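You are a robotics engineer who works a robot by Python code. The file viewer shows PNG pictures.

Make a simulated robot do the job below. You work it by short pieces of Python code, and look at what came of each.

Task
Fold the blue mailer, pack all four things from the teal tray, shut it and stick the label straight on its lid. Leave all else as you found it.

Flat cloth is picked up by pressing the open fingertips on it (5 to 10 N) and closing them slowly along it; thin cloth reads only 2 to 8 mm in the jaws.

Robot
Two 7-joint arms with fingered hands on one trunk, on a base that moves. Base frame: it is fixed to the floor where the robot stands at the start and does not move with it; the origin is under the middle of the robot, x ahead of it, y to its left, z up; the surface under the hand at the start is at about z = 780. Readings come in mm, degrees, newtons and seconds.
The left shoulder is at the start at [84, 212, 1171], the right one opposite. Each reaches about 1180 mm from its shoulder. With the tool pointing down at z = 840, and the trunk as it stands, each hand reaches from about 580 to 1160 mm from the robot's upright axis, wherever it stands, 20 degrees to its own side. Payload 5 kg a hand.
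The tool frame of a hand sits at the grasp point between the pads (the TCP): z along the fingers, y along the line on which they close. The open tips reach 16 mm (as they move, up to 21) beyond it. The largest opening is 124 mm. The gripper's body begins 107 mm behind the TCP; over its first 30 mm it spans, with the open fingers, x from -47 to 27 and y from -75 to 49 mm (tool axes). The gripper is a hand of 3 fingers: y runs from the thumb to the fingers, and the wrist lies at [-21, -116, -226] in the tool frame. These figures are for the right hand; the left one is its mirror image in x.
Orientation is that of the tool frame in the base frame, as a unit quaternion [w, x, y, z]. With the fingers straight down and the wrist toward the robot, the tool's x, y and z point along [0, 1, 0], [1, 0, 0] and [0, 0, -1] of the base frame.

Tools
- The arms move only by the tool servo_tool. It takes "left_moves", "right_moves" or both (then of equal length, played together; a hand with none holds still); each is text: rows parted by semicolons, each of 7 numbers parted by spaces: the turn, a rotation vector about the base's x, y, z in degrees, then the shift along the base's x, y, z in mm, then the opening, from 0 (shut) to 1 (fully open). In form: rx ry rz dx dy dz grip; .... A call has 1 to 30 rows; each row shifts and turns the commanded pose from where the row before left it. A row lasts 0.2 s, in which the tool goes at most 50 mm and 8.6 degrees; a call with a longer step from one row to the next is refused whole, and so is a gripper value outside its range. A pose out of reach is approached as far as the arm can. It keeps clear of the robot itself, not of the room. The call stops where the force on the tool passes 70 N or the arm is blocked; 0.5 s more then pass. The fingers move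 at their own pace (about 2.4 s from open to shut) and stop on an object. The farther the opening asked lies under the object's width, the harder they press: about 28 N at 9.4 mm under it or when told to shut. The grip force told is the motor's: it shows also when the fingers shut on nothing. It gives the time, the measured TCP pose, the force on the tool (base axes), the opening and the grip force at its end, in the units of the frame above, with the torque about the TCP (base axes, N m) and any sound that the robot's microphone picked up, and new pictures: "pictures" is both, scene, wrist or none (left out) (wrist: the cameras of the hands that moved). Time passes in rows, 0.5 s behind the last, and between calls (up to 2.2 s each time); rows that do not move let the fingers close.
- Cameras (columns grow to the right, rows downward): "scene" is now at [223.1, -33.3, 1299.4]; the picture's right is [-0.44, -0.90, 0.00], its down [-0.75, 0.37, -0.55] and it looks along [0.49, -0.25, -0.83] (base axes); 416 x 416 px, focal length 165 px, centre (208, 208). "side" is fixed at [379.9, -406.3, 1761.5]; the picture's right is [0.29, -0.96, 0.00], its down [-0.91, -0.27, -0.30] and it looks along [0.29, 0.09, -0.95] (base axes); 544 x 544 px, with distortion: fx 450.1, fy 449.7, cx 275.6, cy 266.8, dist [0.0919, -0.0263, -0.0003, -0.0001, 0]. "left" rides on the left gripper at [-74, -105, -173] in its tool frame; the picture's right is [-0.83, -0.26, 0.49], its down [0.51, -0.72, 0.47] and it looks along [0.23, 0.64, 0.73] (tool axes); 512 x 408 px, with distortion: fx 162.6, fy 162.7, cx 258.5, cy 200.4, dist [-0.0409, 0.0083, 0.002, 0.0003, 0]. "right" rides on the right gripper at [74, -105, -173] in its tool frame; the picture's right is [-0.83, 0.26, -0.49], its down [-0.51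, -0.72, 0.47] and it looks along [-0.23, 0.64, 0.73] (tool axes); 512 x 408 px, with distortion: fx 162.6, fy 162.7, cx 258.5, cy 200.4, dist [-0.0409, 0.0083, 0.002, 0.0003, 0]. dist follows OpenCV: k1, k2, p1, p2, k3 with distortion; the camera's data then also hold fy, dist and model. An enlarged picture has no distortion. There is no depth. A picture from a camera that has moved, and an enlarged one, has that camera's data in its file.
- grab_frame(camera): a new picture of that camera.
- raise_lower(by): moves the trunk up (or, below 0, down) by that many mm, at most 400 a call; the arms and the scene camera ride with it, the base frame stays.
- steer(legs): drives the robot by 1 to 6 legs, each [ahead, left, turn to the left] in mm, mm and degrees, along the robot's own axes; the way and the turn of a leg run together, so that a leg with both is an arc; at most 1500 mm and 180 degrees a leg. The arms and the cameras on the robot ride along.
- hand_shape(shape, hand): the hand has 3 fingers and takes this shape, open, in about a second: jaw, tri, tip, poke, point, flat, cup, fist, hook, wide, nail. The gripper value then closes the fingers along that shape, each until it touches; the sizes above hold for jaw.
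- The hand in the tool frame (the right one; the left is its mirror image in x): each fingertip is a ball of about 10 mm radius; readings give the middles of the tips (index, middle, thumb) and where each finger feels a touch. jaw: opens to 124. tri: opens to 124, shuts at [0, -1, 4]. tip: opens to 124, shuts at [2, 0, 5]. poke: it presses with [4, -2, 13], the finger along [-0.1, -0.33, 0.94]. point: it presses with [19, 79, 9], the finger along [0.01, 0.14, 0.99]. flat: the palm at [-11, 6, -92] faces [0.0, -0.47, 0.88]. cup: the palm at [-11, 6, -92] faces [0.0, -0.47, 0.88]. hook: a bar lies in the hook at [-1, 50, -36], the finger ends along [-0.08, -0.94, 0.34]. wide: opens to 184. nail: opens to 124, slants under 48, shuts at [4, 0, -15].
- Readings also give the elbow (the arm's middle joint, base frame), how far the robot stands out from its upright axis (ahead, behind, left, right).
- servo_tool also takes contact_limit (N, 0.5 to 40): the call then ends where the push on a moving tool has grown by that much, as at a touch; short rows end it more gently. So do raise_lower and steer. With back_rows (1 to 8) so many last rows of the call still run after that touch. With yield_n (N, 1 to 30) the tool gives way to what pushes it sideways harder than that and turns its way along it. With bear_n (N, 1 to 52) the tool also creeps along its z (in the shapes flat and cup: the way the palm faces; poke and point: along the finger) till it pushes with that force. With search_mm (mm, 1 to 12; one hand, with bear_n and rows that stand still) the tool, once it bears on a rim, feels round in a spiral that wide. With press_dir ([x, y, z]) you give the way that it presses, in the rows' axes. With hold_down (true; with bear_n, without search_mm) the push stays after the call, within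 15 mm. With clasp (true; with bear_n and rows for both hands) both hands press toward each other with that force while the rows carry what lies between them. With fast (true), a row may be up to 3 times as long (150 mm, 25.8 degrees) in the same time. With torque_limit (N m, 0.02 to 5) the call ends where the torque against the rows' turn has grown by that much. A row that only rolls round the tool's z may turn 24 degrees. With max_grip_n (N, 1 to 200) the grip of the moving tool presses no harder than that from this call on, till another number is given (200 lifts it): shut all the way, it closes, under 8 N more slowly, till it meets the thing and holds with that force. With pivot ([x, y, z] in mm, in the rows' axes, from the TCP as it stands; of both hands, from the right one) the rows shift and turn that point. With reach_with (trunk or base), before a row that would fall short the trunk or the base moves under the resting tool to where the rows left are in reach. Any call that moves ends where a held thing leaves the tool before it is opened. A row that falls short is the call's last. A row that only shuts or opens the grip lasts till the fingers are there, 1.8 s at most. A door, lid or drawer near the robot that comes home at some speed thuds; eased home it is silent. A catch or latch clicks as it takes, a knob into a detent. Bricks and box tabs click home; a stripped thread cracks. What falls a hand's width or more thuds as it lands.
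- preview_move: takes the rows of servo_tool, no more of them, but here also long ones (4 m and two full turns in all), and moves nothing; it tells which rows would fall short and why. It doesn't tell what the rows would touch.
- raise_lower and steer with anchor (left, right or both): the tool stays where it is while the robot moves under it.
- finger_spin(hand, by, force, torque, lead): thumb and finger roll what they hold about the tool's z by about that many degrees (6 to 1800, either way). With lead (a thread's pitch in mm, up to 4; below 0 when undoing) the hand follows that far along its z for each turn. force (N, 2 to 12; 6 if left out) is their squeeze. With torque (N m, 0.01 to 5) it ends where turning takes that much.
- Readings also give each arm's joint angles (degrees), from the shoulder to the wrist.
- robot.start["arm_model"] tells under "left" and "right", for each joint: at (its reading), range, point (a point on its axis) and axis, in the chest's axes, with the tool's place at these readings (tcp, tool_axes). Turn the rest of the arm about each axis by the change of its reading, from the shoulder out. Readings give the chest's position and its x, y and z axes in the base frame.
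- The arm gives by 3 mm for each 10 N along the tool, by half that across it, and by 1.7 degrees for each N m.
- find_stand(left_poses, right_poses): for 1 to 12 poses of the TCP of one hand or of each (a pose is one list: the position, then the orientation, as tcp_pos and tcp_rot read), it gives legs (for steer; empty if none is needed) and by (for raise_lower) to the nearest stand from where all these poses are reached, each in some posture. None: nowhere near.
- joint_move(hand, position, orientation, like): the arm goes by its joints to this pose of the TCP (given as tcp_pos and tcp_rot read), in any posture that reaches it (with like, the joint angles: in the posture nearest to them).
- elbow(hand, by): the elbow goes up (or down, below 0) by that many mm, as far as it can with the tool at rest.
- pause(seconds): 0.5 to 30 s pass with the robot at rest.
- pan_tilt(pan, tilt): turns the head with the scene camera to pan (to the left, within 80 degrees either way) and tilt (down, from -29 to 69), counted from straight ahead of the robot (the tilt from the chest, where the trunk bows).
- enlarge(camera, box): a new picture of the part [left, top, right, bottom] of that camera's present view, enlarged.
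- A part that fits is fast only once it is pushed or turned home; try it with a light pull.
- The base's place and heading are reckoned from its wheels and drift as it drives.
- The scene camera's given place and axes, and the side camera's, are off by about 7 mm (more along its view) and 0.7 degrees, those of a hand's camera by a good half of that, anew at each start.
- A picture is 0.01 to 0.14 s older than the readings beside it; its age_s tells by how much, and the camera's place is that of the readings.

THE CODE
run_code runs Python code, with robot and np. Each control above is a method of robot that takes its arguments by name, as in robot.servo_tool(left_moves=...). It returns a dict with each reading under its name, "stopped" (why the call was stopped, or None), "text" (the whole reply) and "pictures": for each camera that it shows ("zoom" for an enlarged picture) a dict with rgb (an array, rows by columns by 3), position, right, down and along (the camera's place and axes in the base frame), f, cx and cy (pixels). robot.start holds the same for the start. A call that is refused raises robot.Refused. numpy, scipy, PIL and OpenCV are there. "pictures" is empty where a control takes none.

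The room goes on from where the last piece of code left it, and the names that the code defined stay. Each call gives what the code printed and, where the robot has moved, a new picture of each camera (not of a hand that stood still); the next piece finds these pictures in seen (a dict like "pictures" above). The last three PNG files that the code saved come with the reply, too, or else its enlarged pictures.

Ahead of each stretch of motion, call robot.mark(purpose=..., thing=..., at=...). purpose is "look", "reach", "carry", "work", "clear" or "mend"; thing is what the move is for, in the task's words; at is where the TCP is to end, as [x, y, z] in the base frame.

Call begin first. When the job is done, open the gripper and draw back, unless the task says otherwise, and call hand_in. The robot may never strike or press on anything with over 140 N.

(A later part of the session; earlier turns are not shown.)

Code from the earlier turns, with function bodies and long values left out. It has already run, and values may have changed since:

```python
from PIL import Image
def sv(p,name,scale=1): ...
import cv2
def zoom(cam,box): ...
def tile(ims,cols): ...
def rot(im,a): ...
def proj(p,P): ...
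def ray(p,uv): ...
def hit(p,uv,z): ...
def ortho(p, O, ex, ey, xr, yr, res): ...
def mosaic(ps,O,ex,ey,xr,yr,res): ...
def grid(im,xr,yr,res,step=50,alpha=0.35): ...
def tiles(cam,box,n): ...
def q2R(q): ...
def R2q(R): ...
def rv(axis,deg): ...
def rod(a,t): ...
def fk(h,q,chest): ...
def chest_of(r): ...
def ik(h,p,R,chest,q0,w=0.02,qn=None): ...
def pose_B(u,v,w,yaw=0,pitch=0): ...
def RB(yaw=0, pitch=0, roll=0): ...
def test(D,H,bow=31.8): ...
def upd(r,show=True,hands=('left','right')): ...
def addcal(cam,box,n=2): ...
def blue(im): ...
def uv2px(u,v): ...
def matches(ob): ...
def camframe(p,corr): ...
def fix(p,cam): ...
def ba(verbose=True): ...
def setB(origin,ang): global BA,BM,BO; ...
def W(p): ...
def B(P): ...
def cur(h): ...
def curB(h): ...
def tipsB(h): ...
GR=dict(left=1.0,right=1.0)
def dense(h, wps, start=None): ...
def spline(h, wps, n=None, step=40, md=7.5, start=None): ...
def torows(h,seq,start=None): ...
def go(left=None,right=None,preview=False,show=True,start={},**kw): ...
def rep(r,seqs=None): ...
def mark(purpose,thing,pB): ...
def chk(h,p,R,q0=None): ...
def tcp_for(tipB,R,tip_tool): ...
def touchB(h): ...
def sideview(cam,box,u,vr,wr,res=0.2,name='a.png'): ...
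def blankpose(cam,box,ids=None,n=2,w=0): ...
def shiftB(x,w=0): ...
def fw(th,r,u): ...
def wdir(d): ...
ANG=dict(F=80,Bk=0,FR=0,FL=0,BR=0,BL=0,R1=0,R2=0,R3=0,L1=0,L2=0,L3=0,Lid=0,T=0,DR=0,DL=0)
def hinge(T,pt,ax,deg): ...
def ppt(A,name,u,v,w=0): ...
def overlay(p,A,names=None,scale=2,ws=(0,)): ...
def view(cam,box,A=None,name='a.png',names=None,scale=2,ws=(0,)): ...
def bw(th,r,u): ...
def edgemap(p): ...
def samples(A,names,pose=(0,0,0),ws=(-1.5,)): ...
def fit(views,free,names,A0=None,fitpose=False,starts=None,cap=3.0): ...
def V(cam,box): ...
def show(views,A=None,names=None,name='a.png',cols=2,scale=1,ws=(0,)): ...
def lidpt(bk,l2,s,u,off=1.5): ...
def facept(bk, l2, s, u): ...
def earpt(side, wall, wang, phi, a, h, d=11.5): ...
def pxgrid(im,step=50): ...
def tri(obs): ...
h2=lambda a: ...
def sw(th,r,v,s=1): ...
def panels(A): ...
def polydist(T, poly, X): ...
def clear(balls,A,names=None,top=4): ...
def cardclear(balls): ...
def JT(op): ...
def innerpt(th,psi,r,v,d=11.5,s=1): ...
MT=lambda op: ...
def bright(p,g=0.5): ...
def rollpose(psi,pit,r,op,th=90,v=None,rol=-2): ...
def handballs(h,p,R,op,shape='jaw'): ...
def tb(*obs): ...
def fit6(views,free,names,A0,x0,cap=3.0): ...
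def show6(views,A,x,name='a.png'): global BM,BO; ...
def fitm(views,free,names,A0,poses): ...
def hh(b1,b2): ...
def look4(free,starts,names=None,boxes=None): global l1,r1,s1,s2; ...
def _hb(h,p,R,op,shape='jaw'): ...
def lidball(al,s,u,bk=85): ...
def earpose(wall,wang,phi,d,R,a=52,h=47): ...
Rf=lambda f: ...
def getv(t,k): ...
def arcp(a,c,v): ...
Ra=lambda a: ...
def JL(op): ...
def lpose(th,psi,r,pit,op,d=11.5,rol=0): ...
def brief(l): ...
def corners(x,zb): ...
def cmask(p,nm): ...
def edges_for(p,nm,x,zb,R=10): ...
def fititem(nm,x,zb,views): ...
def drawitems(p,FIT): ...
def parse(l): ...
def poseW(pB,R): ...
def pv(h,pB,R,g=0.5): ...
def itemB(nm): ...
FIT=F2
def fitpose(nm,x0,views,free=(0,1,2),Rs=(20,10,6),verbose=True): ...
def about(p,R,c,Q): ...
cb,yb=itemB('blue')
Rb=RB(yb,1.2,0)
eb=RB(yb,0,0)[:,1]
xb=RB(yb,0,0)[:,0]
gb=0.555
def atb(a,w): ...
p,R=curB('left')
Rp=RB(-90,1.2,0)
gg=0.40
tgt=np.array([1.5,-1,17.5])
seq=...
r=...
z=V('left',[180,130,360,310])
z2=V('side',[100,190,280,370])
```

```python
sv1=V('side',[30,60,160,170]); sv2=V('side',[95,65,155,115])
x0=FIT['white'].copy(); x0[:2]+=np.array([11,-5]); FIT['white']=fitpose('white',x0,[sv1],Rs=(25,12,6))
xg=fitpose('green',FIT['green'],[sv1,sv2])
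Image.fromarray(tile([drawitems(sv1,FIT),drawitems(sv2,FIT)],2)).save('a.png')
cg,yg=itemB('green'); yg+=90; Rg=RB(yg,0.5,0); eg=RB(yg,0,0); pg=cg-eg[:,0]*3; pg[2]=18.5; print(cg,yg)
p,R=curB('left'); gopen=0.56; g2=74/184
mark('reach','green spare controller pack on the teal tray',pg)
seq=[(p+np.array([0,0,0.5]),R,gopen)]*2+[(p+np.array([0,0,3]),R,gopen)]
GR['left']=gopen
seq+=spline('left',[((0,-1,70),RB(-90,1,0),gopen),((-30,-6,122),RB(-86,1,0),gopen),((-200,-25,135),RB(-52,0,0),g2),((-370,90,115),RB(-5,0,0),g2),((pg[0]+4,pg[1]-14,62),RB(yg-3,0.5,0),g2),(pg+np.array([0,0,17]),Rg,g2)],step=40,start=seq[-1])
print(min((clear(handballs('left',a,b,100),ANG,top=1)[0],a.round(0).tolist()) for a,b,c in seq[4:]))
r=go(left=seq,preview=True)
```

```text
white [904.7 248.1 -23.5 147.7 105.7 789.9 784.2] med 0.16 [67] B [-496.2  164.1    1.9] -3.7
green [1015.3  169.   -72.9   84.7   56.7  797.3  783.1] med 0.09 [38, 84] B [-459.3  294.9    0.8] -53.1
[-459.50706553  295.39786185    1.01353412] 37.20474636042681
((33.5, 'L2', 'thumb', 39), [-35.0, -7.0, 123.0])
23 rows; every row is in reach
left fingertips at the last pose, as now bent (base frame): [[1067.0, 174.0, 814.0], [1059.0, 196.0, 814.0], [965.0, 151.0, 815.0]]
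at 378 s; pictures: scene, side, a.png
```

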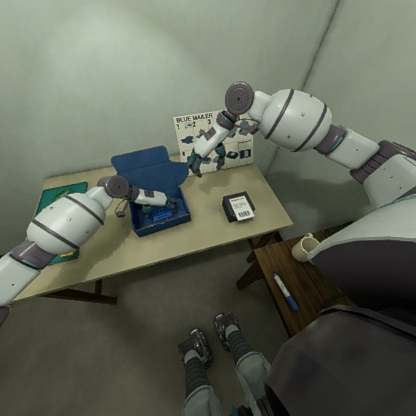

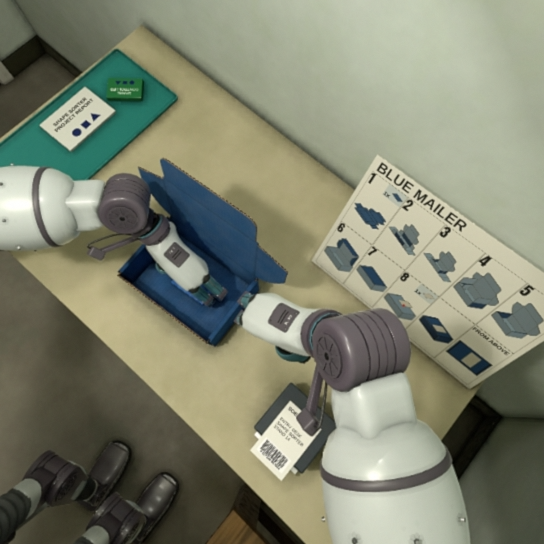

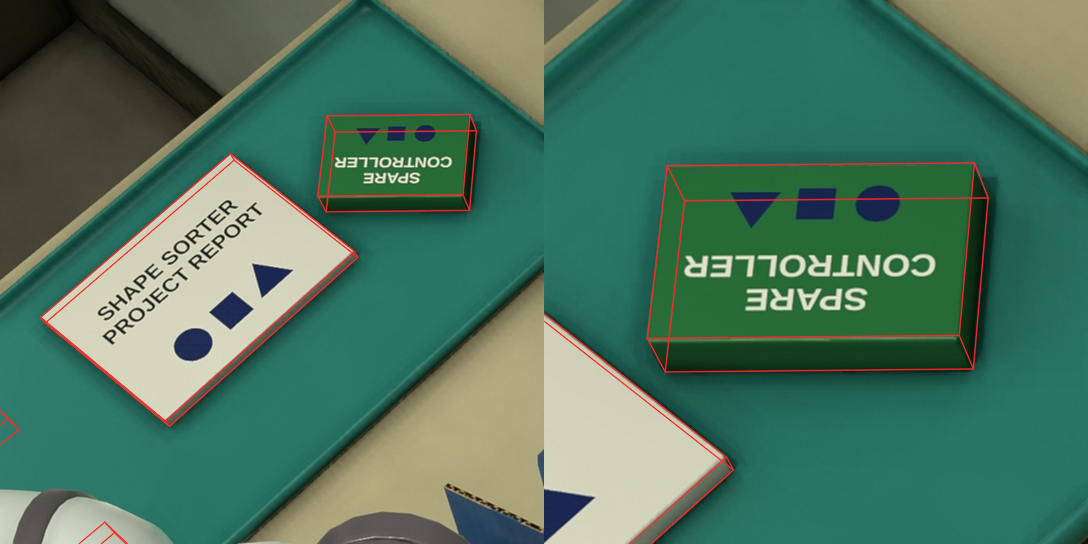

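```python
seq+=[(pg+np.array([0,0,7]),Rg,g2)]
r=go(left=seq)
if not r['stopped']:
    p,R=curB('left'); print(p-pg)
    r=go(left=[(pg+np.array([0,0,3]),Rg,g2),(pg+np.array([0,0,0.5]),Rg,g2),(pg+np.array([0,0,0.5]),Rg,0.24),(pg+np.array([0,0,0.5]),Rg,0.24)],max_grip_n=10)
z=V('left',[190,150,320,280]); z2=V('side',[70,40,170,140]); z3=V('side',[100,190,280,370]); Image.fromarray(tile([z['rgb'],z2['rgb'],z3['rgb']],3)).save('a.png'); print(touchB('left'))
```

```text
t 384.8 stopped: None
  | left joints allow a turn about the tool's z of: [60.0, -40.0]
left tcpB [-457.5  297.7   26. ] err [-0.4  0.5  0.5] 0.2deg F [-0.4  0.5  0.2] T [ 0.02 -0.03  0.  ] open 72.9 gf 0.1
   tips [[-479.5, 339.3, 21.3], [-497.9, 324.8, 21.8], [-428.8, 260.7, 22.6]] tool [[-7.8, 46.3, 5.2], [15.7, 46.0, 4.7], [-0.4, -46.9, 2.9]]
   q [72.2, 29.1, -53.7, 47.0, 27.3, -56.4, 53.4] elbowB [-413. -246.  331.]
[-0.42311683  0.53014853  7.51353412]
t 386.8 stopped: None
  | left_mean force: [0.14, 0.31, 0.07]
  | left_touch: [[-7.1, 30.0, 5.3], [16.7, 29.2, 4.5], [0.7, -29.8, 4.3]]
  | right_mean force: [0.05, 0.01, -0.14]
  | left joints allow a turn about the tool's z of: [60.0, -40.0]
left tcpB [-457.4  297.    19.2] err [-0.2 -0.3  0.2] 0.1deg F [ 0.3  0.4 -0.3] T [-0.02  0.   -0.06] open 53.3 gf 9.9
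   tips [[-471.4, 331.2, 14.5], [-492.1, 316.9, 15.0], [-435.2, 267.0, 14.9]] tool [[-9.5, 35.7, 5.0], [15.6, 36.9, 4.5], [0.5, -37.3, 4.0]]
   q [72.0, 28.7, -53.7, 46.1, 27.1, -55.6, 53.3] elbowB [-407. -247.  327.]
[array([-469.9,  325.2,   14.2]), array([-488.3,  310.1,   14.9]), array([-439.9,  272.8,   14.7])]
at 387 s; pictures: scene, left, side, a.png
```

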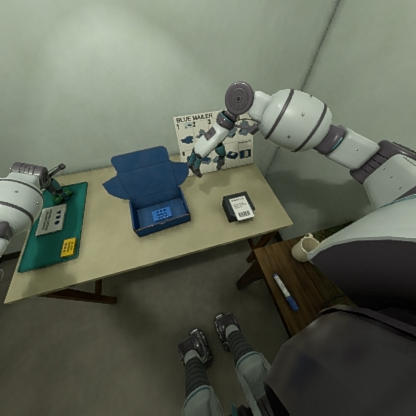

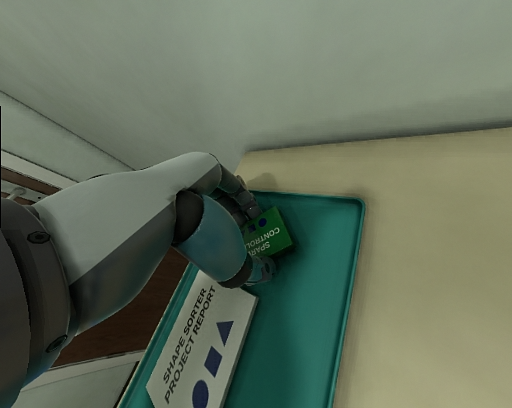

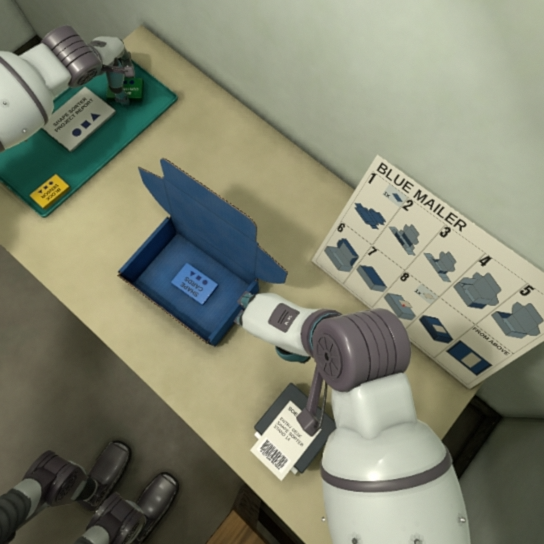

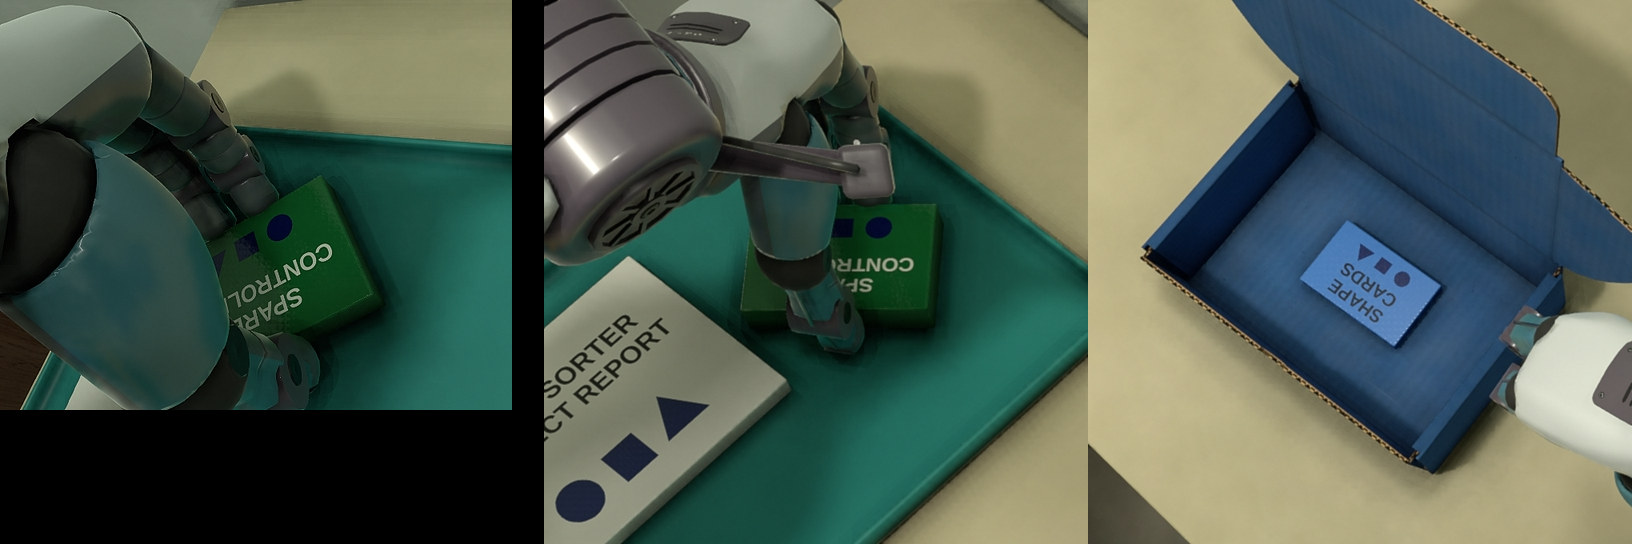

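```python
p,R=curB('left'); Rp=RB(0,0.5,0); gg=0.24
tgt=np.array([2,1.5,29.7])
mark('carry','green spare controller pack into the blue mailer',tgt)
seq=[(p+np.array([0,0,6.]),R,gg)]
seq+=spline('left',[(p+np.array([4,-10,45]),RB(35,0.5,0),gg),((-380,130,105),RB(20,0.5,0),gg),((-220,-10,130),RB(6,0.5,0),gg),((-40,-6,125),RB(0,0.5,0),gg),((1,1,80),Rp,gg),(tgt+np.array([0,0,8]),Rp,gg)],step=36,start=seq[0])
print(min((clear(handballs('left',a,b,58),ANG,top=1)[0],a.round(0).tolist()) for a,b,c in seq), min(hh(handballs('left',a,b,58),handballs('right',*curB('right'),62))[0] for a,b,c in seq[-8:]))
r=go(left=seq,preview=True)
if 'every row' in r['text']:
    r=go(left=seq)
    if not r['stopped']: r=go(left=dense('left',[(tgt+np.array([0,0,-4]),Rp,gg,2.5)]),contact_limit=2.5)
z=V('left',[180,130,360,310]); z2=V('side',[100,190,280,370]); Image.fromarray(tile([z['rgb'],z2['rgb']],2)).save('a.png'); print(touchB('left'))
```

```text
((16.5, 'back', 'index', 3), [2.0, 1.0, 38.0]) (99.8, 'cam', 'index')
21 rows; every row is in reach
left fingertips at the last pose, as now bent (base frame): [[613.0, -186.0, 815.0], [622.0, -163.0, 815.0], [547.0, -153.0, 816.0]]
t 391.5 stopped: None
  | left_touch: [[-9.3, 29.7, 5.3], [17.0, 28.8, 5.1], [0.1, -28.6, 4.1]]
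  | left joints allow a turn about the tool's z of: [240.0, -50.0]
left tcpB [ 1.9  1.7 38.9] err [-0.1  0.2  1.2] 0.3deg F [-0.4 -0.7 -0.7] T [ 0.05 -0.04  0.02] open 53.0 gf 10.4
   tips [[11.4, 37.5, 34.1], [-13.7, 38.6, 34.7], [2.1, -35.4, 35.6]] tool [[-9.5, 35.7, 5.0], [15.6, 36.9, 4.5], [-0.2, -37.1, 3.1]]
   q [55.6, 29.6, -68.0, 111.2, 13.9, -81.4, 64.6] elbowB [-404. -330.  229.]
t 393.2 stopped: stopped in row 6 (left hand): the force on the tool changed by as much as was asked; the commanded pose now lies on the row's line, as far along as the tool got
  | left_touch: [[-7.9, 28.7, 5.1], [15.8, 28.6, 4.7], [0.7, -29.4, 3.2]]
  | left joints allow a turn about the tool's z of: [240.0, -90.0]
  | stopped in row 6 (left hand): the force on the tool changed by as much as was asked; the commanded pose now lies on the row's line, as far along as the tool got
left tcpB [ 2.   2.2 29.7] err [-0.   0.7  4. ] 0.3deg F [-0.   0.3  0.4] T [0.02 0.02 0.  ] open 53.1 gf 9.9
   tips [[11.4, 37.9, 25.0], [-13.7, 39.1, 25.6], [2.2, -34.9, 26.3]] tool [[-9.5, 35.7, 5.0], [15.6, 36.9, 4.5], [-0.2, -37.1, 3.1]]
   q [55.0, 29.5, -68.1, 110.5, 13.2, -80.5, 64.6] elbowB [-403. -333.  224.]
[array([ 9.8, 30.9, 24.8]), array([-13.9,  30.8,  25.3]), array([  1.3, -27.2,  26.3])]
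at 393 s; pictures: scene, left, side, a.png
```

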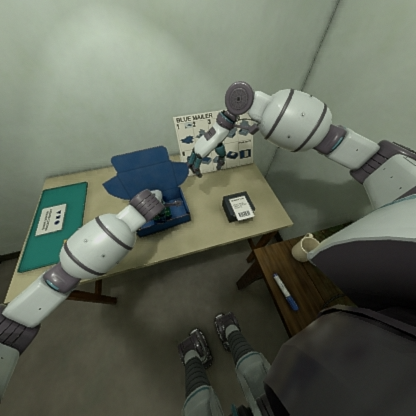

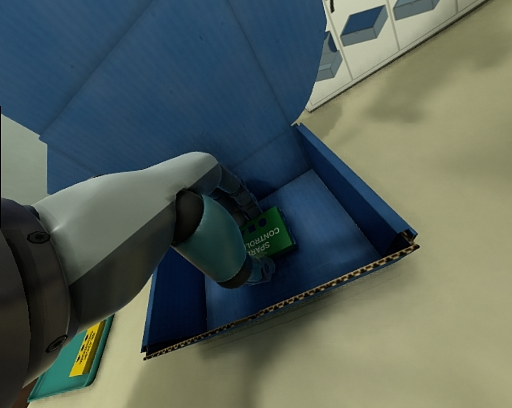

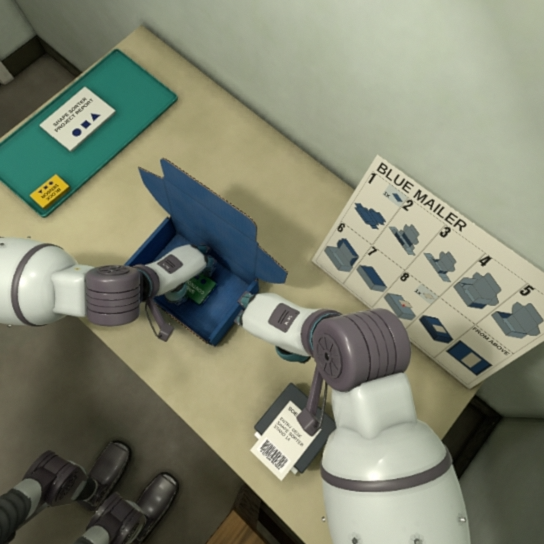

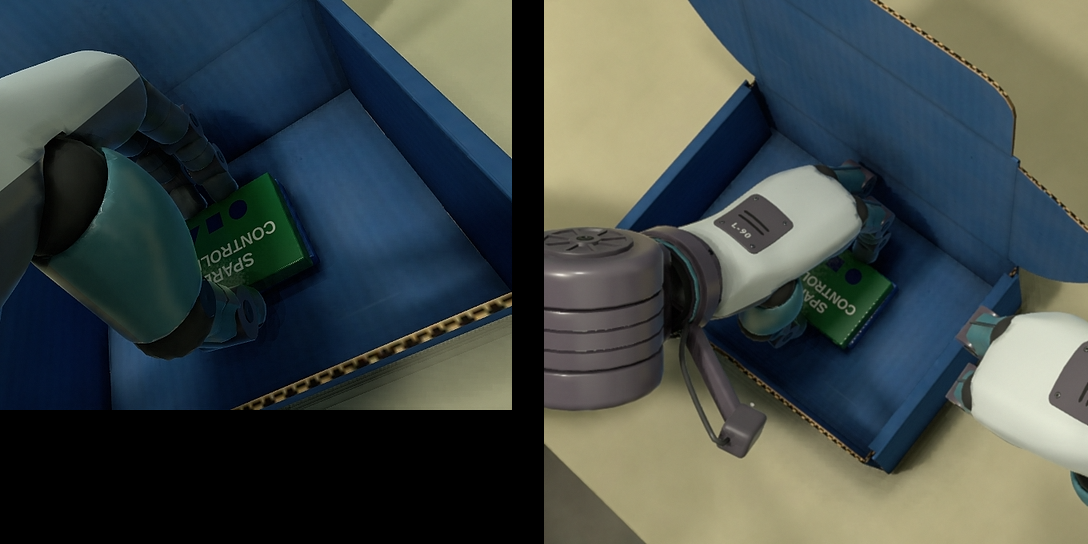

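```python
zr=V('right',[210,120,320,220]); zs=V('side',[160,220,250,310]); zt=V('side',[20,70,130,180]); zc=V('scene',[20,185,90,255])
ims=[bright(zr,0.6)['rgb'],bright(zs,0.6)['rgb']]
cw,yw=itemB('white'); E=BM@RB(yw,0,0)
for z_,p_ in ((790.5,zt),(790.5,zc)):
    im=ortho(p_,np.array([FIT['white'][0],FIT['white'][1],z_]),-E[:,0],E[:,1],(-110,110),(-100,100),0.5).copy()
    for k in range(-100,101,10): cv2.line(im,(int((k+110)*2),195),(int((k+110)*2),205),(255,0,0),1)
    ims.append(im)
Image.fromarray(tile(ims,2)).save('a.png')
for w in (40,60,80): print(w,proj(zs,W([-14,75.5+w*0.098,w])).round(0),proj(zs,W([-14,65.5+w*0.098,w])).round(0))
```

```text
40 [298. 184.] [281. 204.]
60 [294. 161.] [276. 182.]
80 [289. 137.] [271. 158.]
at 393 s; pictures: a.png
```

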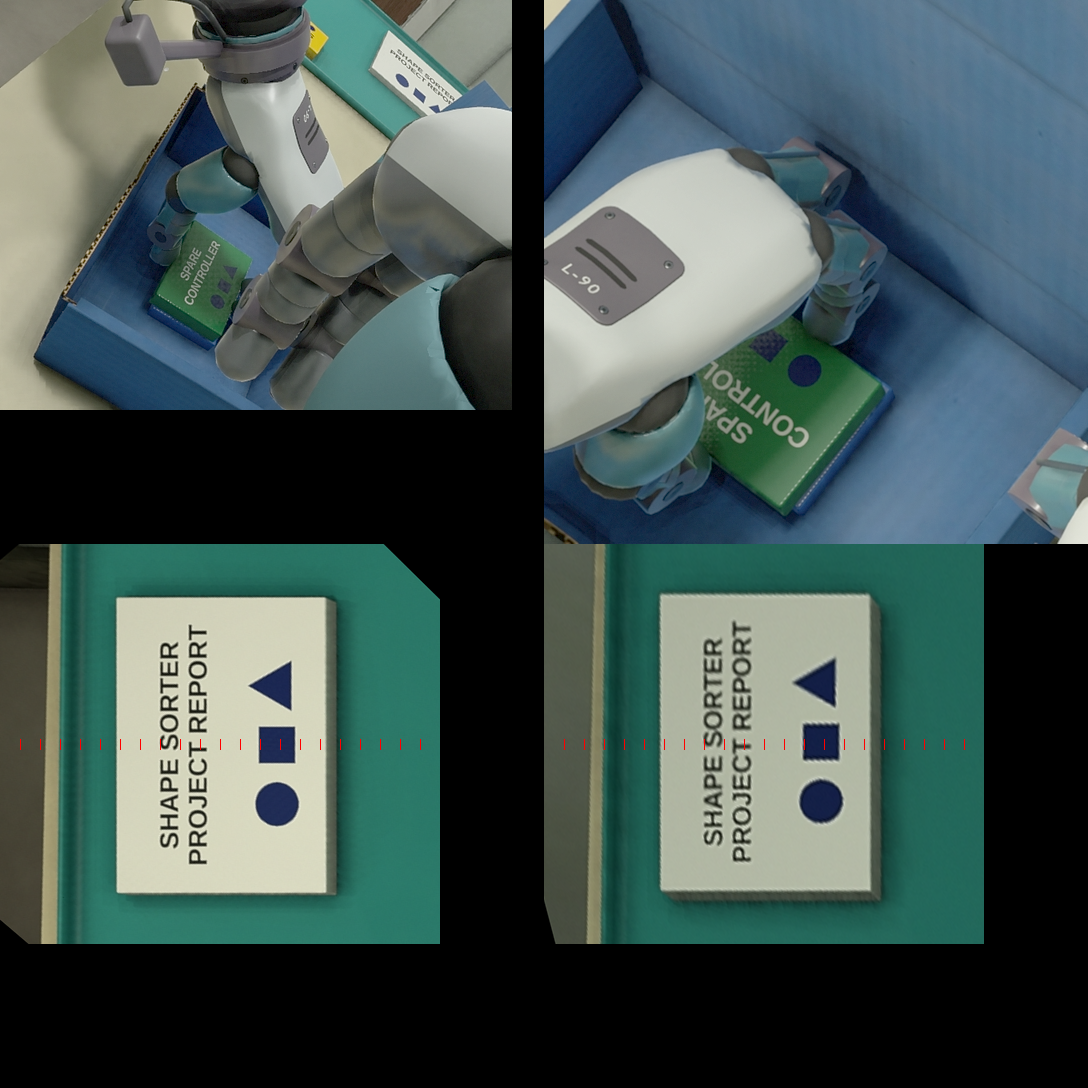

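```python
p,R=curB('left'); gopen=65/184
cw,yw=itemB('white'); Rt=RB(yw+90,0.8,0); Et=RB(yw+90,0,0); pg=cw-Et[:,1]*0.5; print(pg)
mark('reach','project report booklet on the teal tray',(pg[0],pg[1],15))
seq=[(p+np.array([0,-0.8,0.3]),R,gopen),(p+np.array([0,-1.8,0.8]),R,gopen),(p+np.array([0,-2.2,5]),R,gopen)]
GR['left']=gopen
seq+=spline('left',[((2,-1,75),RB(0,0.5,0),gopen),((-30,-12,122),RB(4,0,0),gopen),((-210,-18,132),RB(26,0,0),gopen),((-400,80,105),RB(60,0,0),0.6),((pg[0]+5,pg[1]-6,62),RB(yw+86,0.8,0),0.66),((pg[0],pg[1],40),Rt,0.66)],step=40,start=seq[-1])
print(min((clear(handballs('left',a,b,100),ANG,top=1)[0],a.round(0).tolist()) for a,b,c in seq[6:]))
r=go(left=seq,preview=True)
if 'every row' in r['text']:
    r=go(left=seq)
    r=robot.hand_shape(shape='tip',hand='left'); upd(r,False); GR['left']=1.0; rep(r,['left'])
WV=[V('left',[180,150,380,330]),V('side',[20,60,140,180]),V('scene',[20,185,90,255]),V('right',[280,100,345,160])]
Image.fromarray(tile([drawitems(q,{'white':FIT['white']}) for q in WV],2)).save('a.png'); xw=fitpose('white',FIT['white'],WV[:1],Rs=(10,6))
```

```text
[-495.69431294  164.07757413    1.01353412]
((33.1, 'lid', 'index', 11), [-76.0, -15.0, 127.0])
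20 rows; every row is in reach
left fingertips at the last pose, as now bent (base frame): [[926.0, 277.0, 817.0], [904.0, 288.0, 817.0], [888.0, 214.0, 818.0]]
t 398.6 stopped: None
  | left joints allow a turn about the tool's z of: [160.0, -60.0]
left tcpB [-495.3  163.5   40.4] err [ 0.4 -0.5  0.4] 0.2deg F [-0.2 -0.1  0.3] T [0.01 0.   0.02] open 123.1 gf 0.1
   tips [[-559.6, 177.0, 34.8], [-566.2, 151.9, 36.1], [-424.4, 159.3, 37.3]] tool [[-9.1, 64.9, 6.4], [16.3, 69.9, 5.2], [-0.5, -71.1, 2.2]]
   q [62.8, 34.0, -44.9, 66.1, 14.4, -94.8, 97.1] elbowB [-445. -303.  288.]
t 399.5 stopped: None
left tcpB [-494.9  163.2   40. ]  F [-0.3 -0.7 -0.9] T [ 0.03  0.   -0.01] open 112.4 gf 0.0
   tips [[-564.8, 167.2, 38.5], [-491.0, 150.3, 90.6], [-422.9, 158.8, 36.7]] tool [[0.8, 70.0, 2.6], [12.3, -4.0, -50.7], [-0.6, -72.2, 2.2]]
   q [62.7, 34.1, -45.0, 66.3, 14.2, -94.7, 97.3] elbowB [-447. -302.  285.]
white [905.2 246.4 -23.7 147.7 105.7 789.9 784.2] med 0.38 [42] B [-494.8  165.2    1.9] -3.9
at 402 s; pictures: scene, left, side, a.png
```

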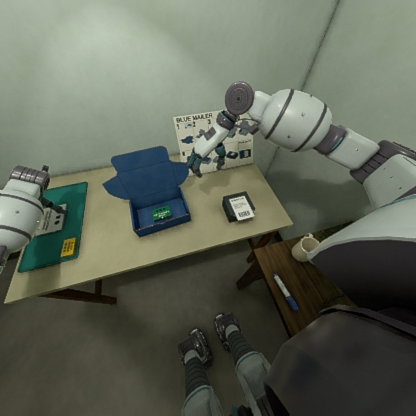

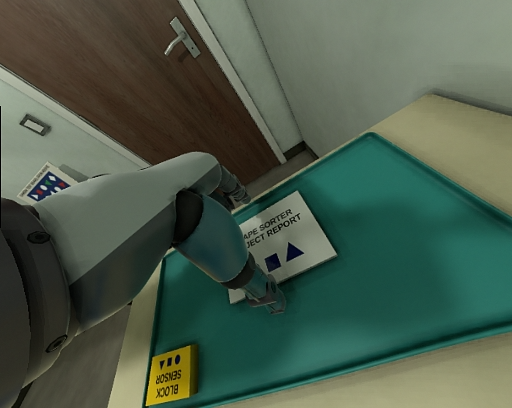

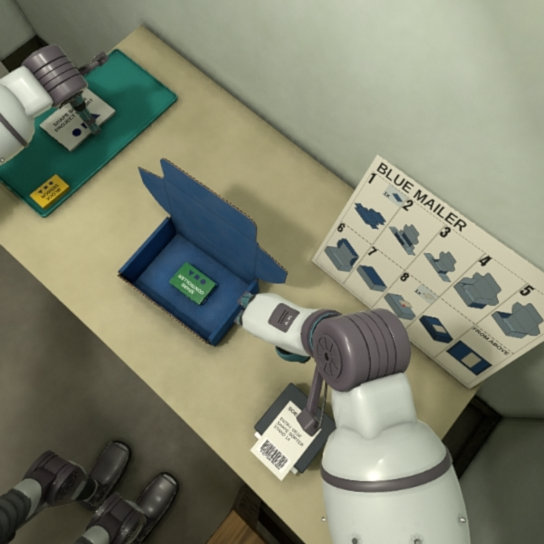

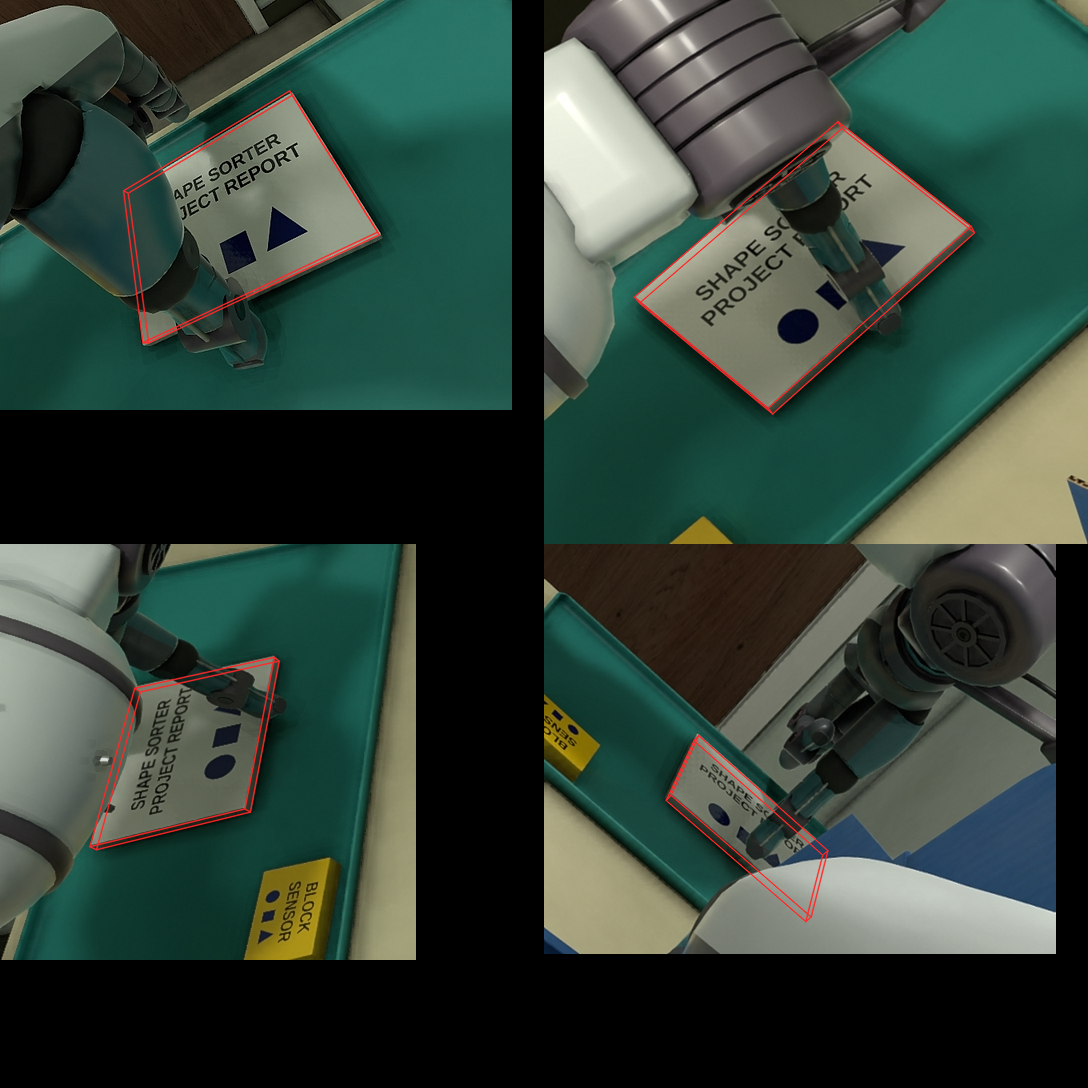

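```python
FIT['white'][:3]=(FIT['white'][:3]+xw[:3])/2
cw,yw=itemB('white'); Rt=RB(yw+90,0.5,0); Et=RB(yw+90,0,0); pg=cw-Et[:,1]*0.3-Et[:,0]*0.3; gt=0.89
r=go(left=dense('left',[((pg[0],pg[1],21),Rt,gt,7)]),max_grip_n=6)
WV=[V('left',[225,250,315,330]),V('side',[50,85,120,155]),V('scene',[40,200,75,235]),V('left',[195,150,275,220])]
Image.fromarray(tile([bright(q,0.55)['rgb'] for q in WV],2)).save('a.png')
p,R=curB('left')
for q in WV: print([proj(q,W(t)).round(0).tolist() for t in tipsB('left')[[0,2]]])
```

```text
t 404.8 stopped: None
  | left joints allow a turn about the tool's z of: [160.0, -50.0]
left tcpB [-495.   166.    21.1] err [0.2 1.1 0.1] 0.2deg F [0.2 0.7 0.3] T [-0.02 -0.02  0.  ] open 109.8 gf 0.1
   tips [[-559.3, 169.9, 16.1], [-491.2, 152.2, 77.1], [-428.4, 161.4, 17.5]] tool [[0.5, 64.4, 5.5], [13.6, -4.2, -56.0], [0.1, -66.7, 3.1]]
   q [62.4, 33.0, -44.9, 63.7, 14.0, -92.8, 97.1] elbowB [-440. -301.  284.]
[[140.0, -242.0], [276.0, 217.0]]
[[73.0, 125.0], [357.0, 354.0]]
[[-59.0, 254.0], [307.0, 167.0]]
[[326.0, 300.0], [485.0, 838.0]]
at 405 s; pictures: scene, left, side, a.png
```

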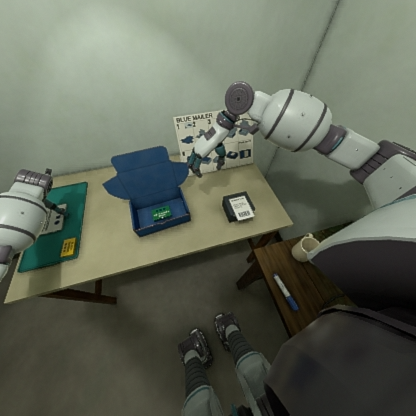

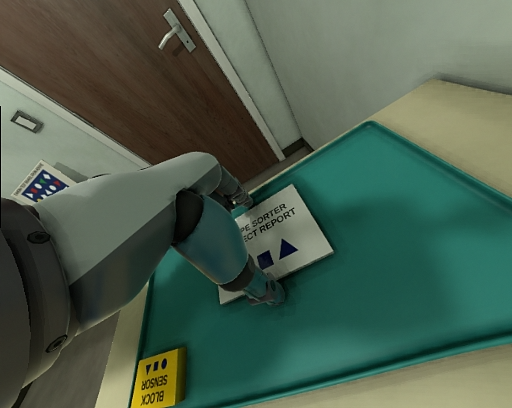

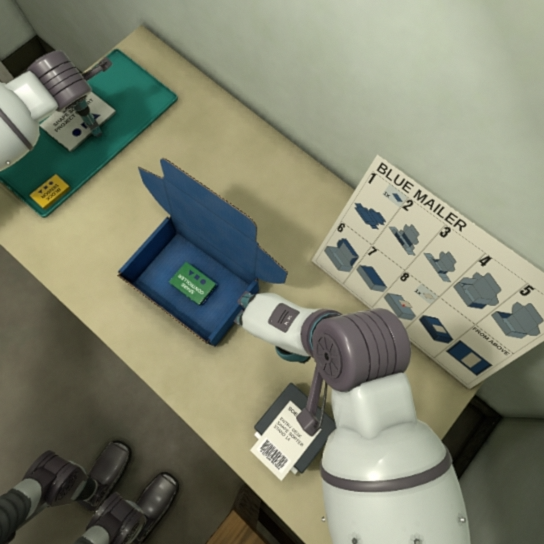

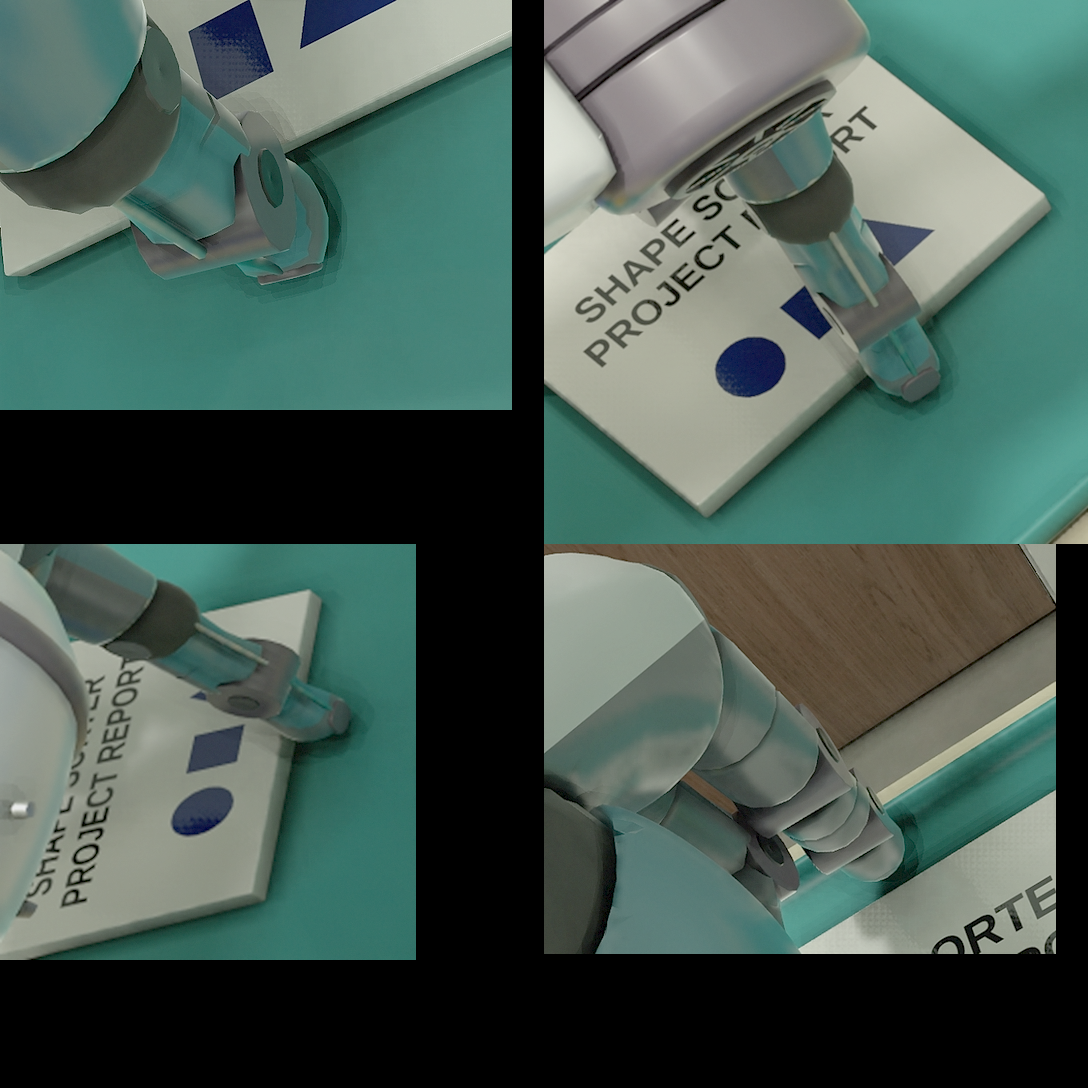

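```python
def tooly(q,uv,x,h='left'):
    p,R=curB(h); o=R.T@(B(q['position'])-p); d=R.T@(BM.T@ray(q,uv)); return (o+d*(x-o[0])/d[0]).round(1)
print('thumb IP',tooly(WV[0],(272,178),-10.5),'scene',tooly(WV[2],(237,703-544),10.5),'MP',tooly(WV[0],(160,72),-12))
print('index DIP',tooly(WV[3],(333,259),-9.5),'PIP',tooly(WV[3],(284,204),-11))
print('index touch geometry; booklet edges in tool', [ (curB('left')[1].T@(B(c)-curB('left')[0])).round(1).tolist() for c in corners(FIT['white'][:6],FIT['white'][6])[:4]])
```

```text
thumb IP [-10.5 -64.9 -18.3] scene [ 10.5 -60.3 -22.5] MP [-12.  -52.5 -53.6]
index DIP [-9.5 64.  -6.3] PIP [-11.   64.8 -29.5]
index touch geometry; booklet edges in tool [[-72.4, 53.3, 13.8], [-72.6, -52.3, 13.0], [75.1, -52.7, 13.3], [75.4, 53.0, 14.1]]
at 405 s; pictures: none, as the robot has not moved
```

```python
p,R=curB('left'); R1=RB(yw+90,0.95,0); q=np.array([pg[0]-0.8,pg[1],16.5])
r=go(left=[(q,R1,gt)]*5,bear_n=5,max_grip_n=6); print(touchB('left'))
```

```text
t 406.0 stopped: None
  | left_mean force: [0.51, 0.55, 5.36]
  | left_touch: [[0.2, 65.3, 14.4], -, [-0.3, -65.9, 13.3]]
  | right_mean force: [-0.07, -0.14, -0.07]
  | left joints allow a turn about the tool's z of: [160.0, -50.0]
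left tcpB [-497.1  164.9   14. ] err [-1.1  0.  -2.5] 0.7deg F [-0.7  0.3  5.7] T [-0.02 -0.33 -0.01] open 113.4 gf 2.3
   tips [[-561.5, 168.2, 8.9], [-493.3, 150.9, 69.9], [-431.3, 161.3, 9.3]] tool [[0.5, 64.4, 5.5], [13.6, -4.2, -56.0], [-0.2, -65.9, 4.3]]
   q [62.2, 32.8, -44.7, 63.0, 13.6, -92.3, 97.7] elbowB [-439. -301.  282.]
[array([-562.4,  168.6,    0. ]), array([-4.314e+02,  1.614e+02,  3.000e-01])]
at 406 s; pictures: scene, left, side
```

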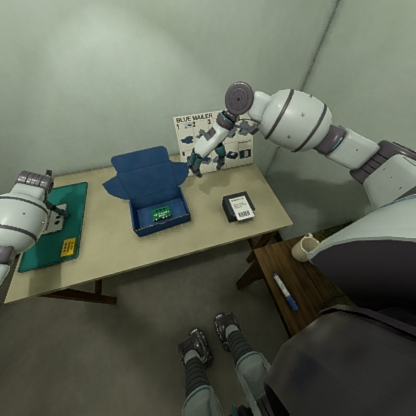

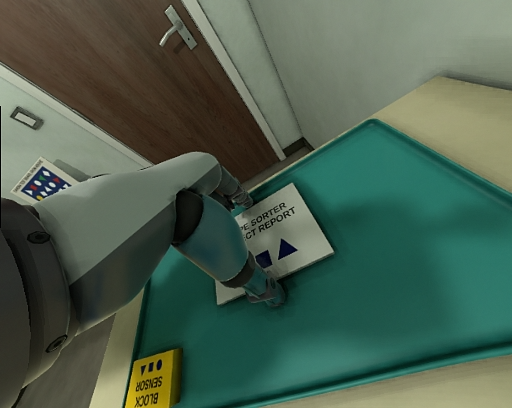

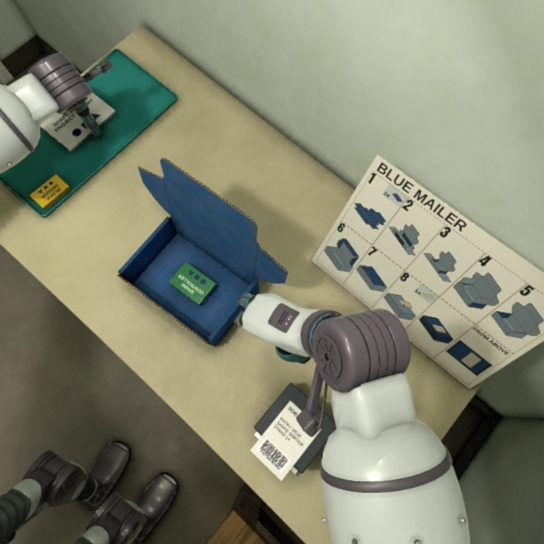

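```python
p,R=curB('left'); R2=rv(-Et[:,0],-0.5)@R
seq=[(p+np.array([0.8,0,0]),R2,gt)]+[(p+np.array([0.8,0,0]),R2,0.74)]*6
r=go(left=seq,bear_n=5,max_grip_n=6); print(touchB('left'))
WV=[V('left',[225,250,315,330]),V('side',[30,70,130,170]),V('scene',[40,200,75,235]),V('left',[195,150,275,220])]
Image.fromarray(tile([bright(q,0.55)['rgb'] for q in WV],2)).save('a.png')
```

```text
t 407.5 stopped: None
  | left_mean force: [-0.19, -0.7, 5.43]
  | left_touch: [[0.8, 57.0, 11.1], -, [-0.1, -60.8, 11.8]]
  | right_mean force: [-0.08, 0.1, -0.12]
  | left joints allow a turn about the tool's z of: [160.0, -50.0]
left tcpB [-494.5  163.2   15.5] err [ 1.8 -1.7  1.5] 0.4deg F [ 1.3 -0.1  5.3] T [-0.04 -0.13  0.  ] open 111.8 gf 6.2
   tips [[-554.9, 166.8, 10.1], [-491.1, 149.4, 85.8], [-432.0, 159.3, 10.6]] tool [[0.0, 60.5, 5.7], [13.2, -3.8, -70.4], [0.3, -62.6, 4.6]]
   q [62.1, 32.8, -44.6, 63.3, 13.6, -92.4, 97.8] elbowB [-437. -304.  283.]
[array([-551.5,  165.8,    4.7]), array([-433.8,  159.8,    3.4])]
at 408 s; pictures: scene, side, a.png
```

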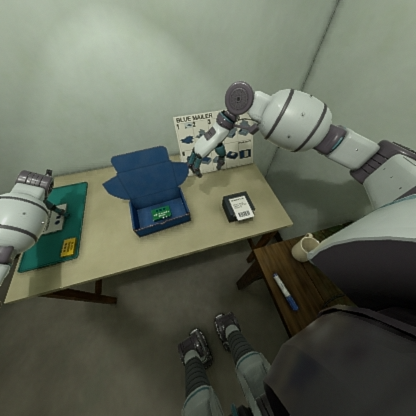

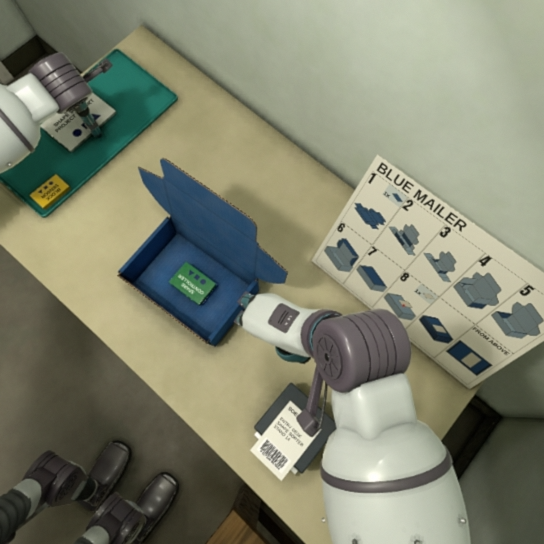

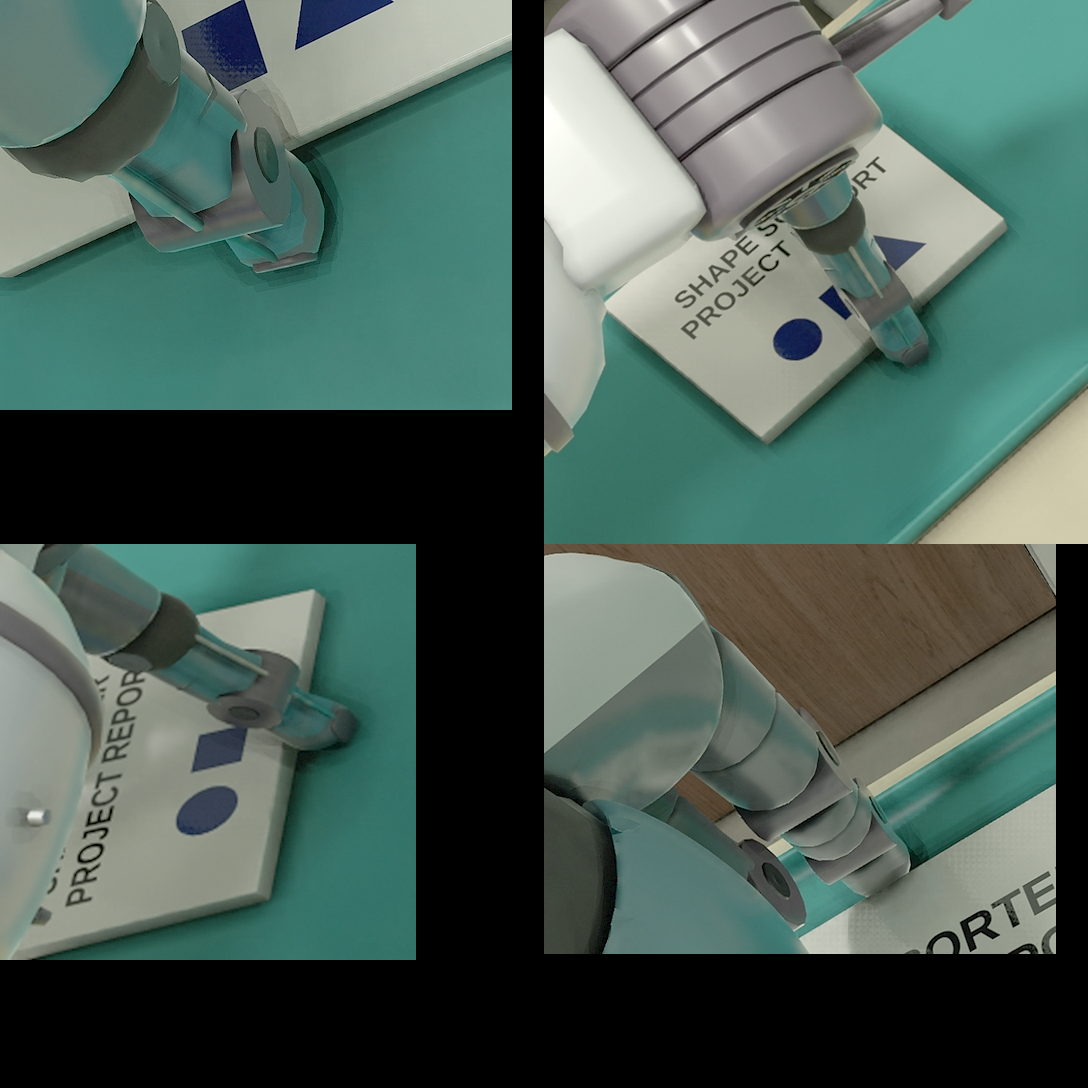

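```python
mark('carry','project report booklet into the blue mailer',(0,3,40))
p,R=curB('left')
seq=[(p+np.array([0,0,h]),R,0.74) for h in (2,5,10,16)]
r=go(left=seq); print(touchB('left'))
WV=[V('left',[225,250,315,330]),V('side',[30,70,130,170]),V('scene',[25,190,85,250]),V('left',[195,150,275,220])]
Image.fromarray(tile([bright(q,0.55)['rgb'] for q in WV],2)).save('a.png')
```

```text
t 408.8 stopped: None
  | left_touch: [[-0.1, 51.6, 7.2], -, [-0.1, -53.3, 7.0]]
  | left joints allow a turn about the tool's z of: [160.0, -50.0]
left tcpB [-495.8  164.5   29.1] err [-1.3  1.3 -2.4] 0.2deg F [-0.5 -0.8 -1.1] T [ 0.05 -0.02  0.01] open 112.4 gf 6.1
   tips [[-556.2, 168.1, 23.8], [-492.9, 150.7, 99.7], [-433.6, 161.3, 24.4]] tool [[0.0, 60.5, 5.7], [13.5, -3.2, -70.6], [-0.4, -62.3, 4.3]]
   q [62.3, 33.3, -44.2, 64.8, 13.7, -93.9, 97.3] elbowB [-439. -304.  286.]
[array([-547.4,  167.7,   22.3]), array([-442.6,  161.6,   21.8])]
at 409 s; pictures: scene, left, side, a.png
```

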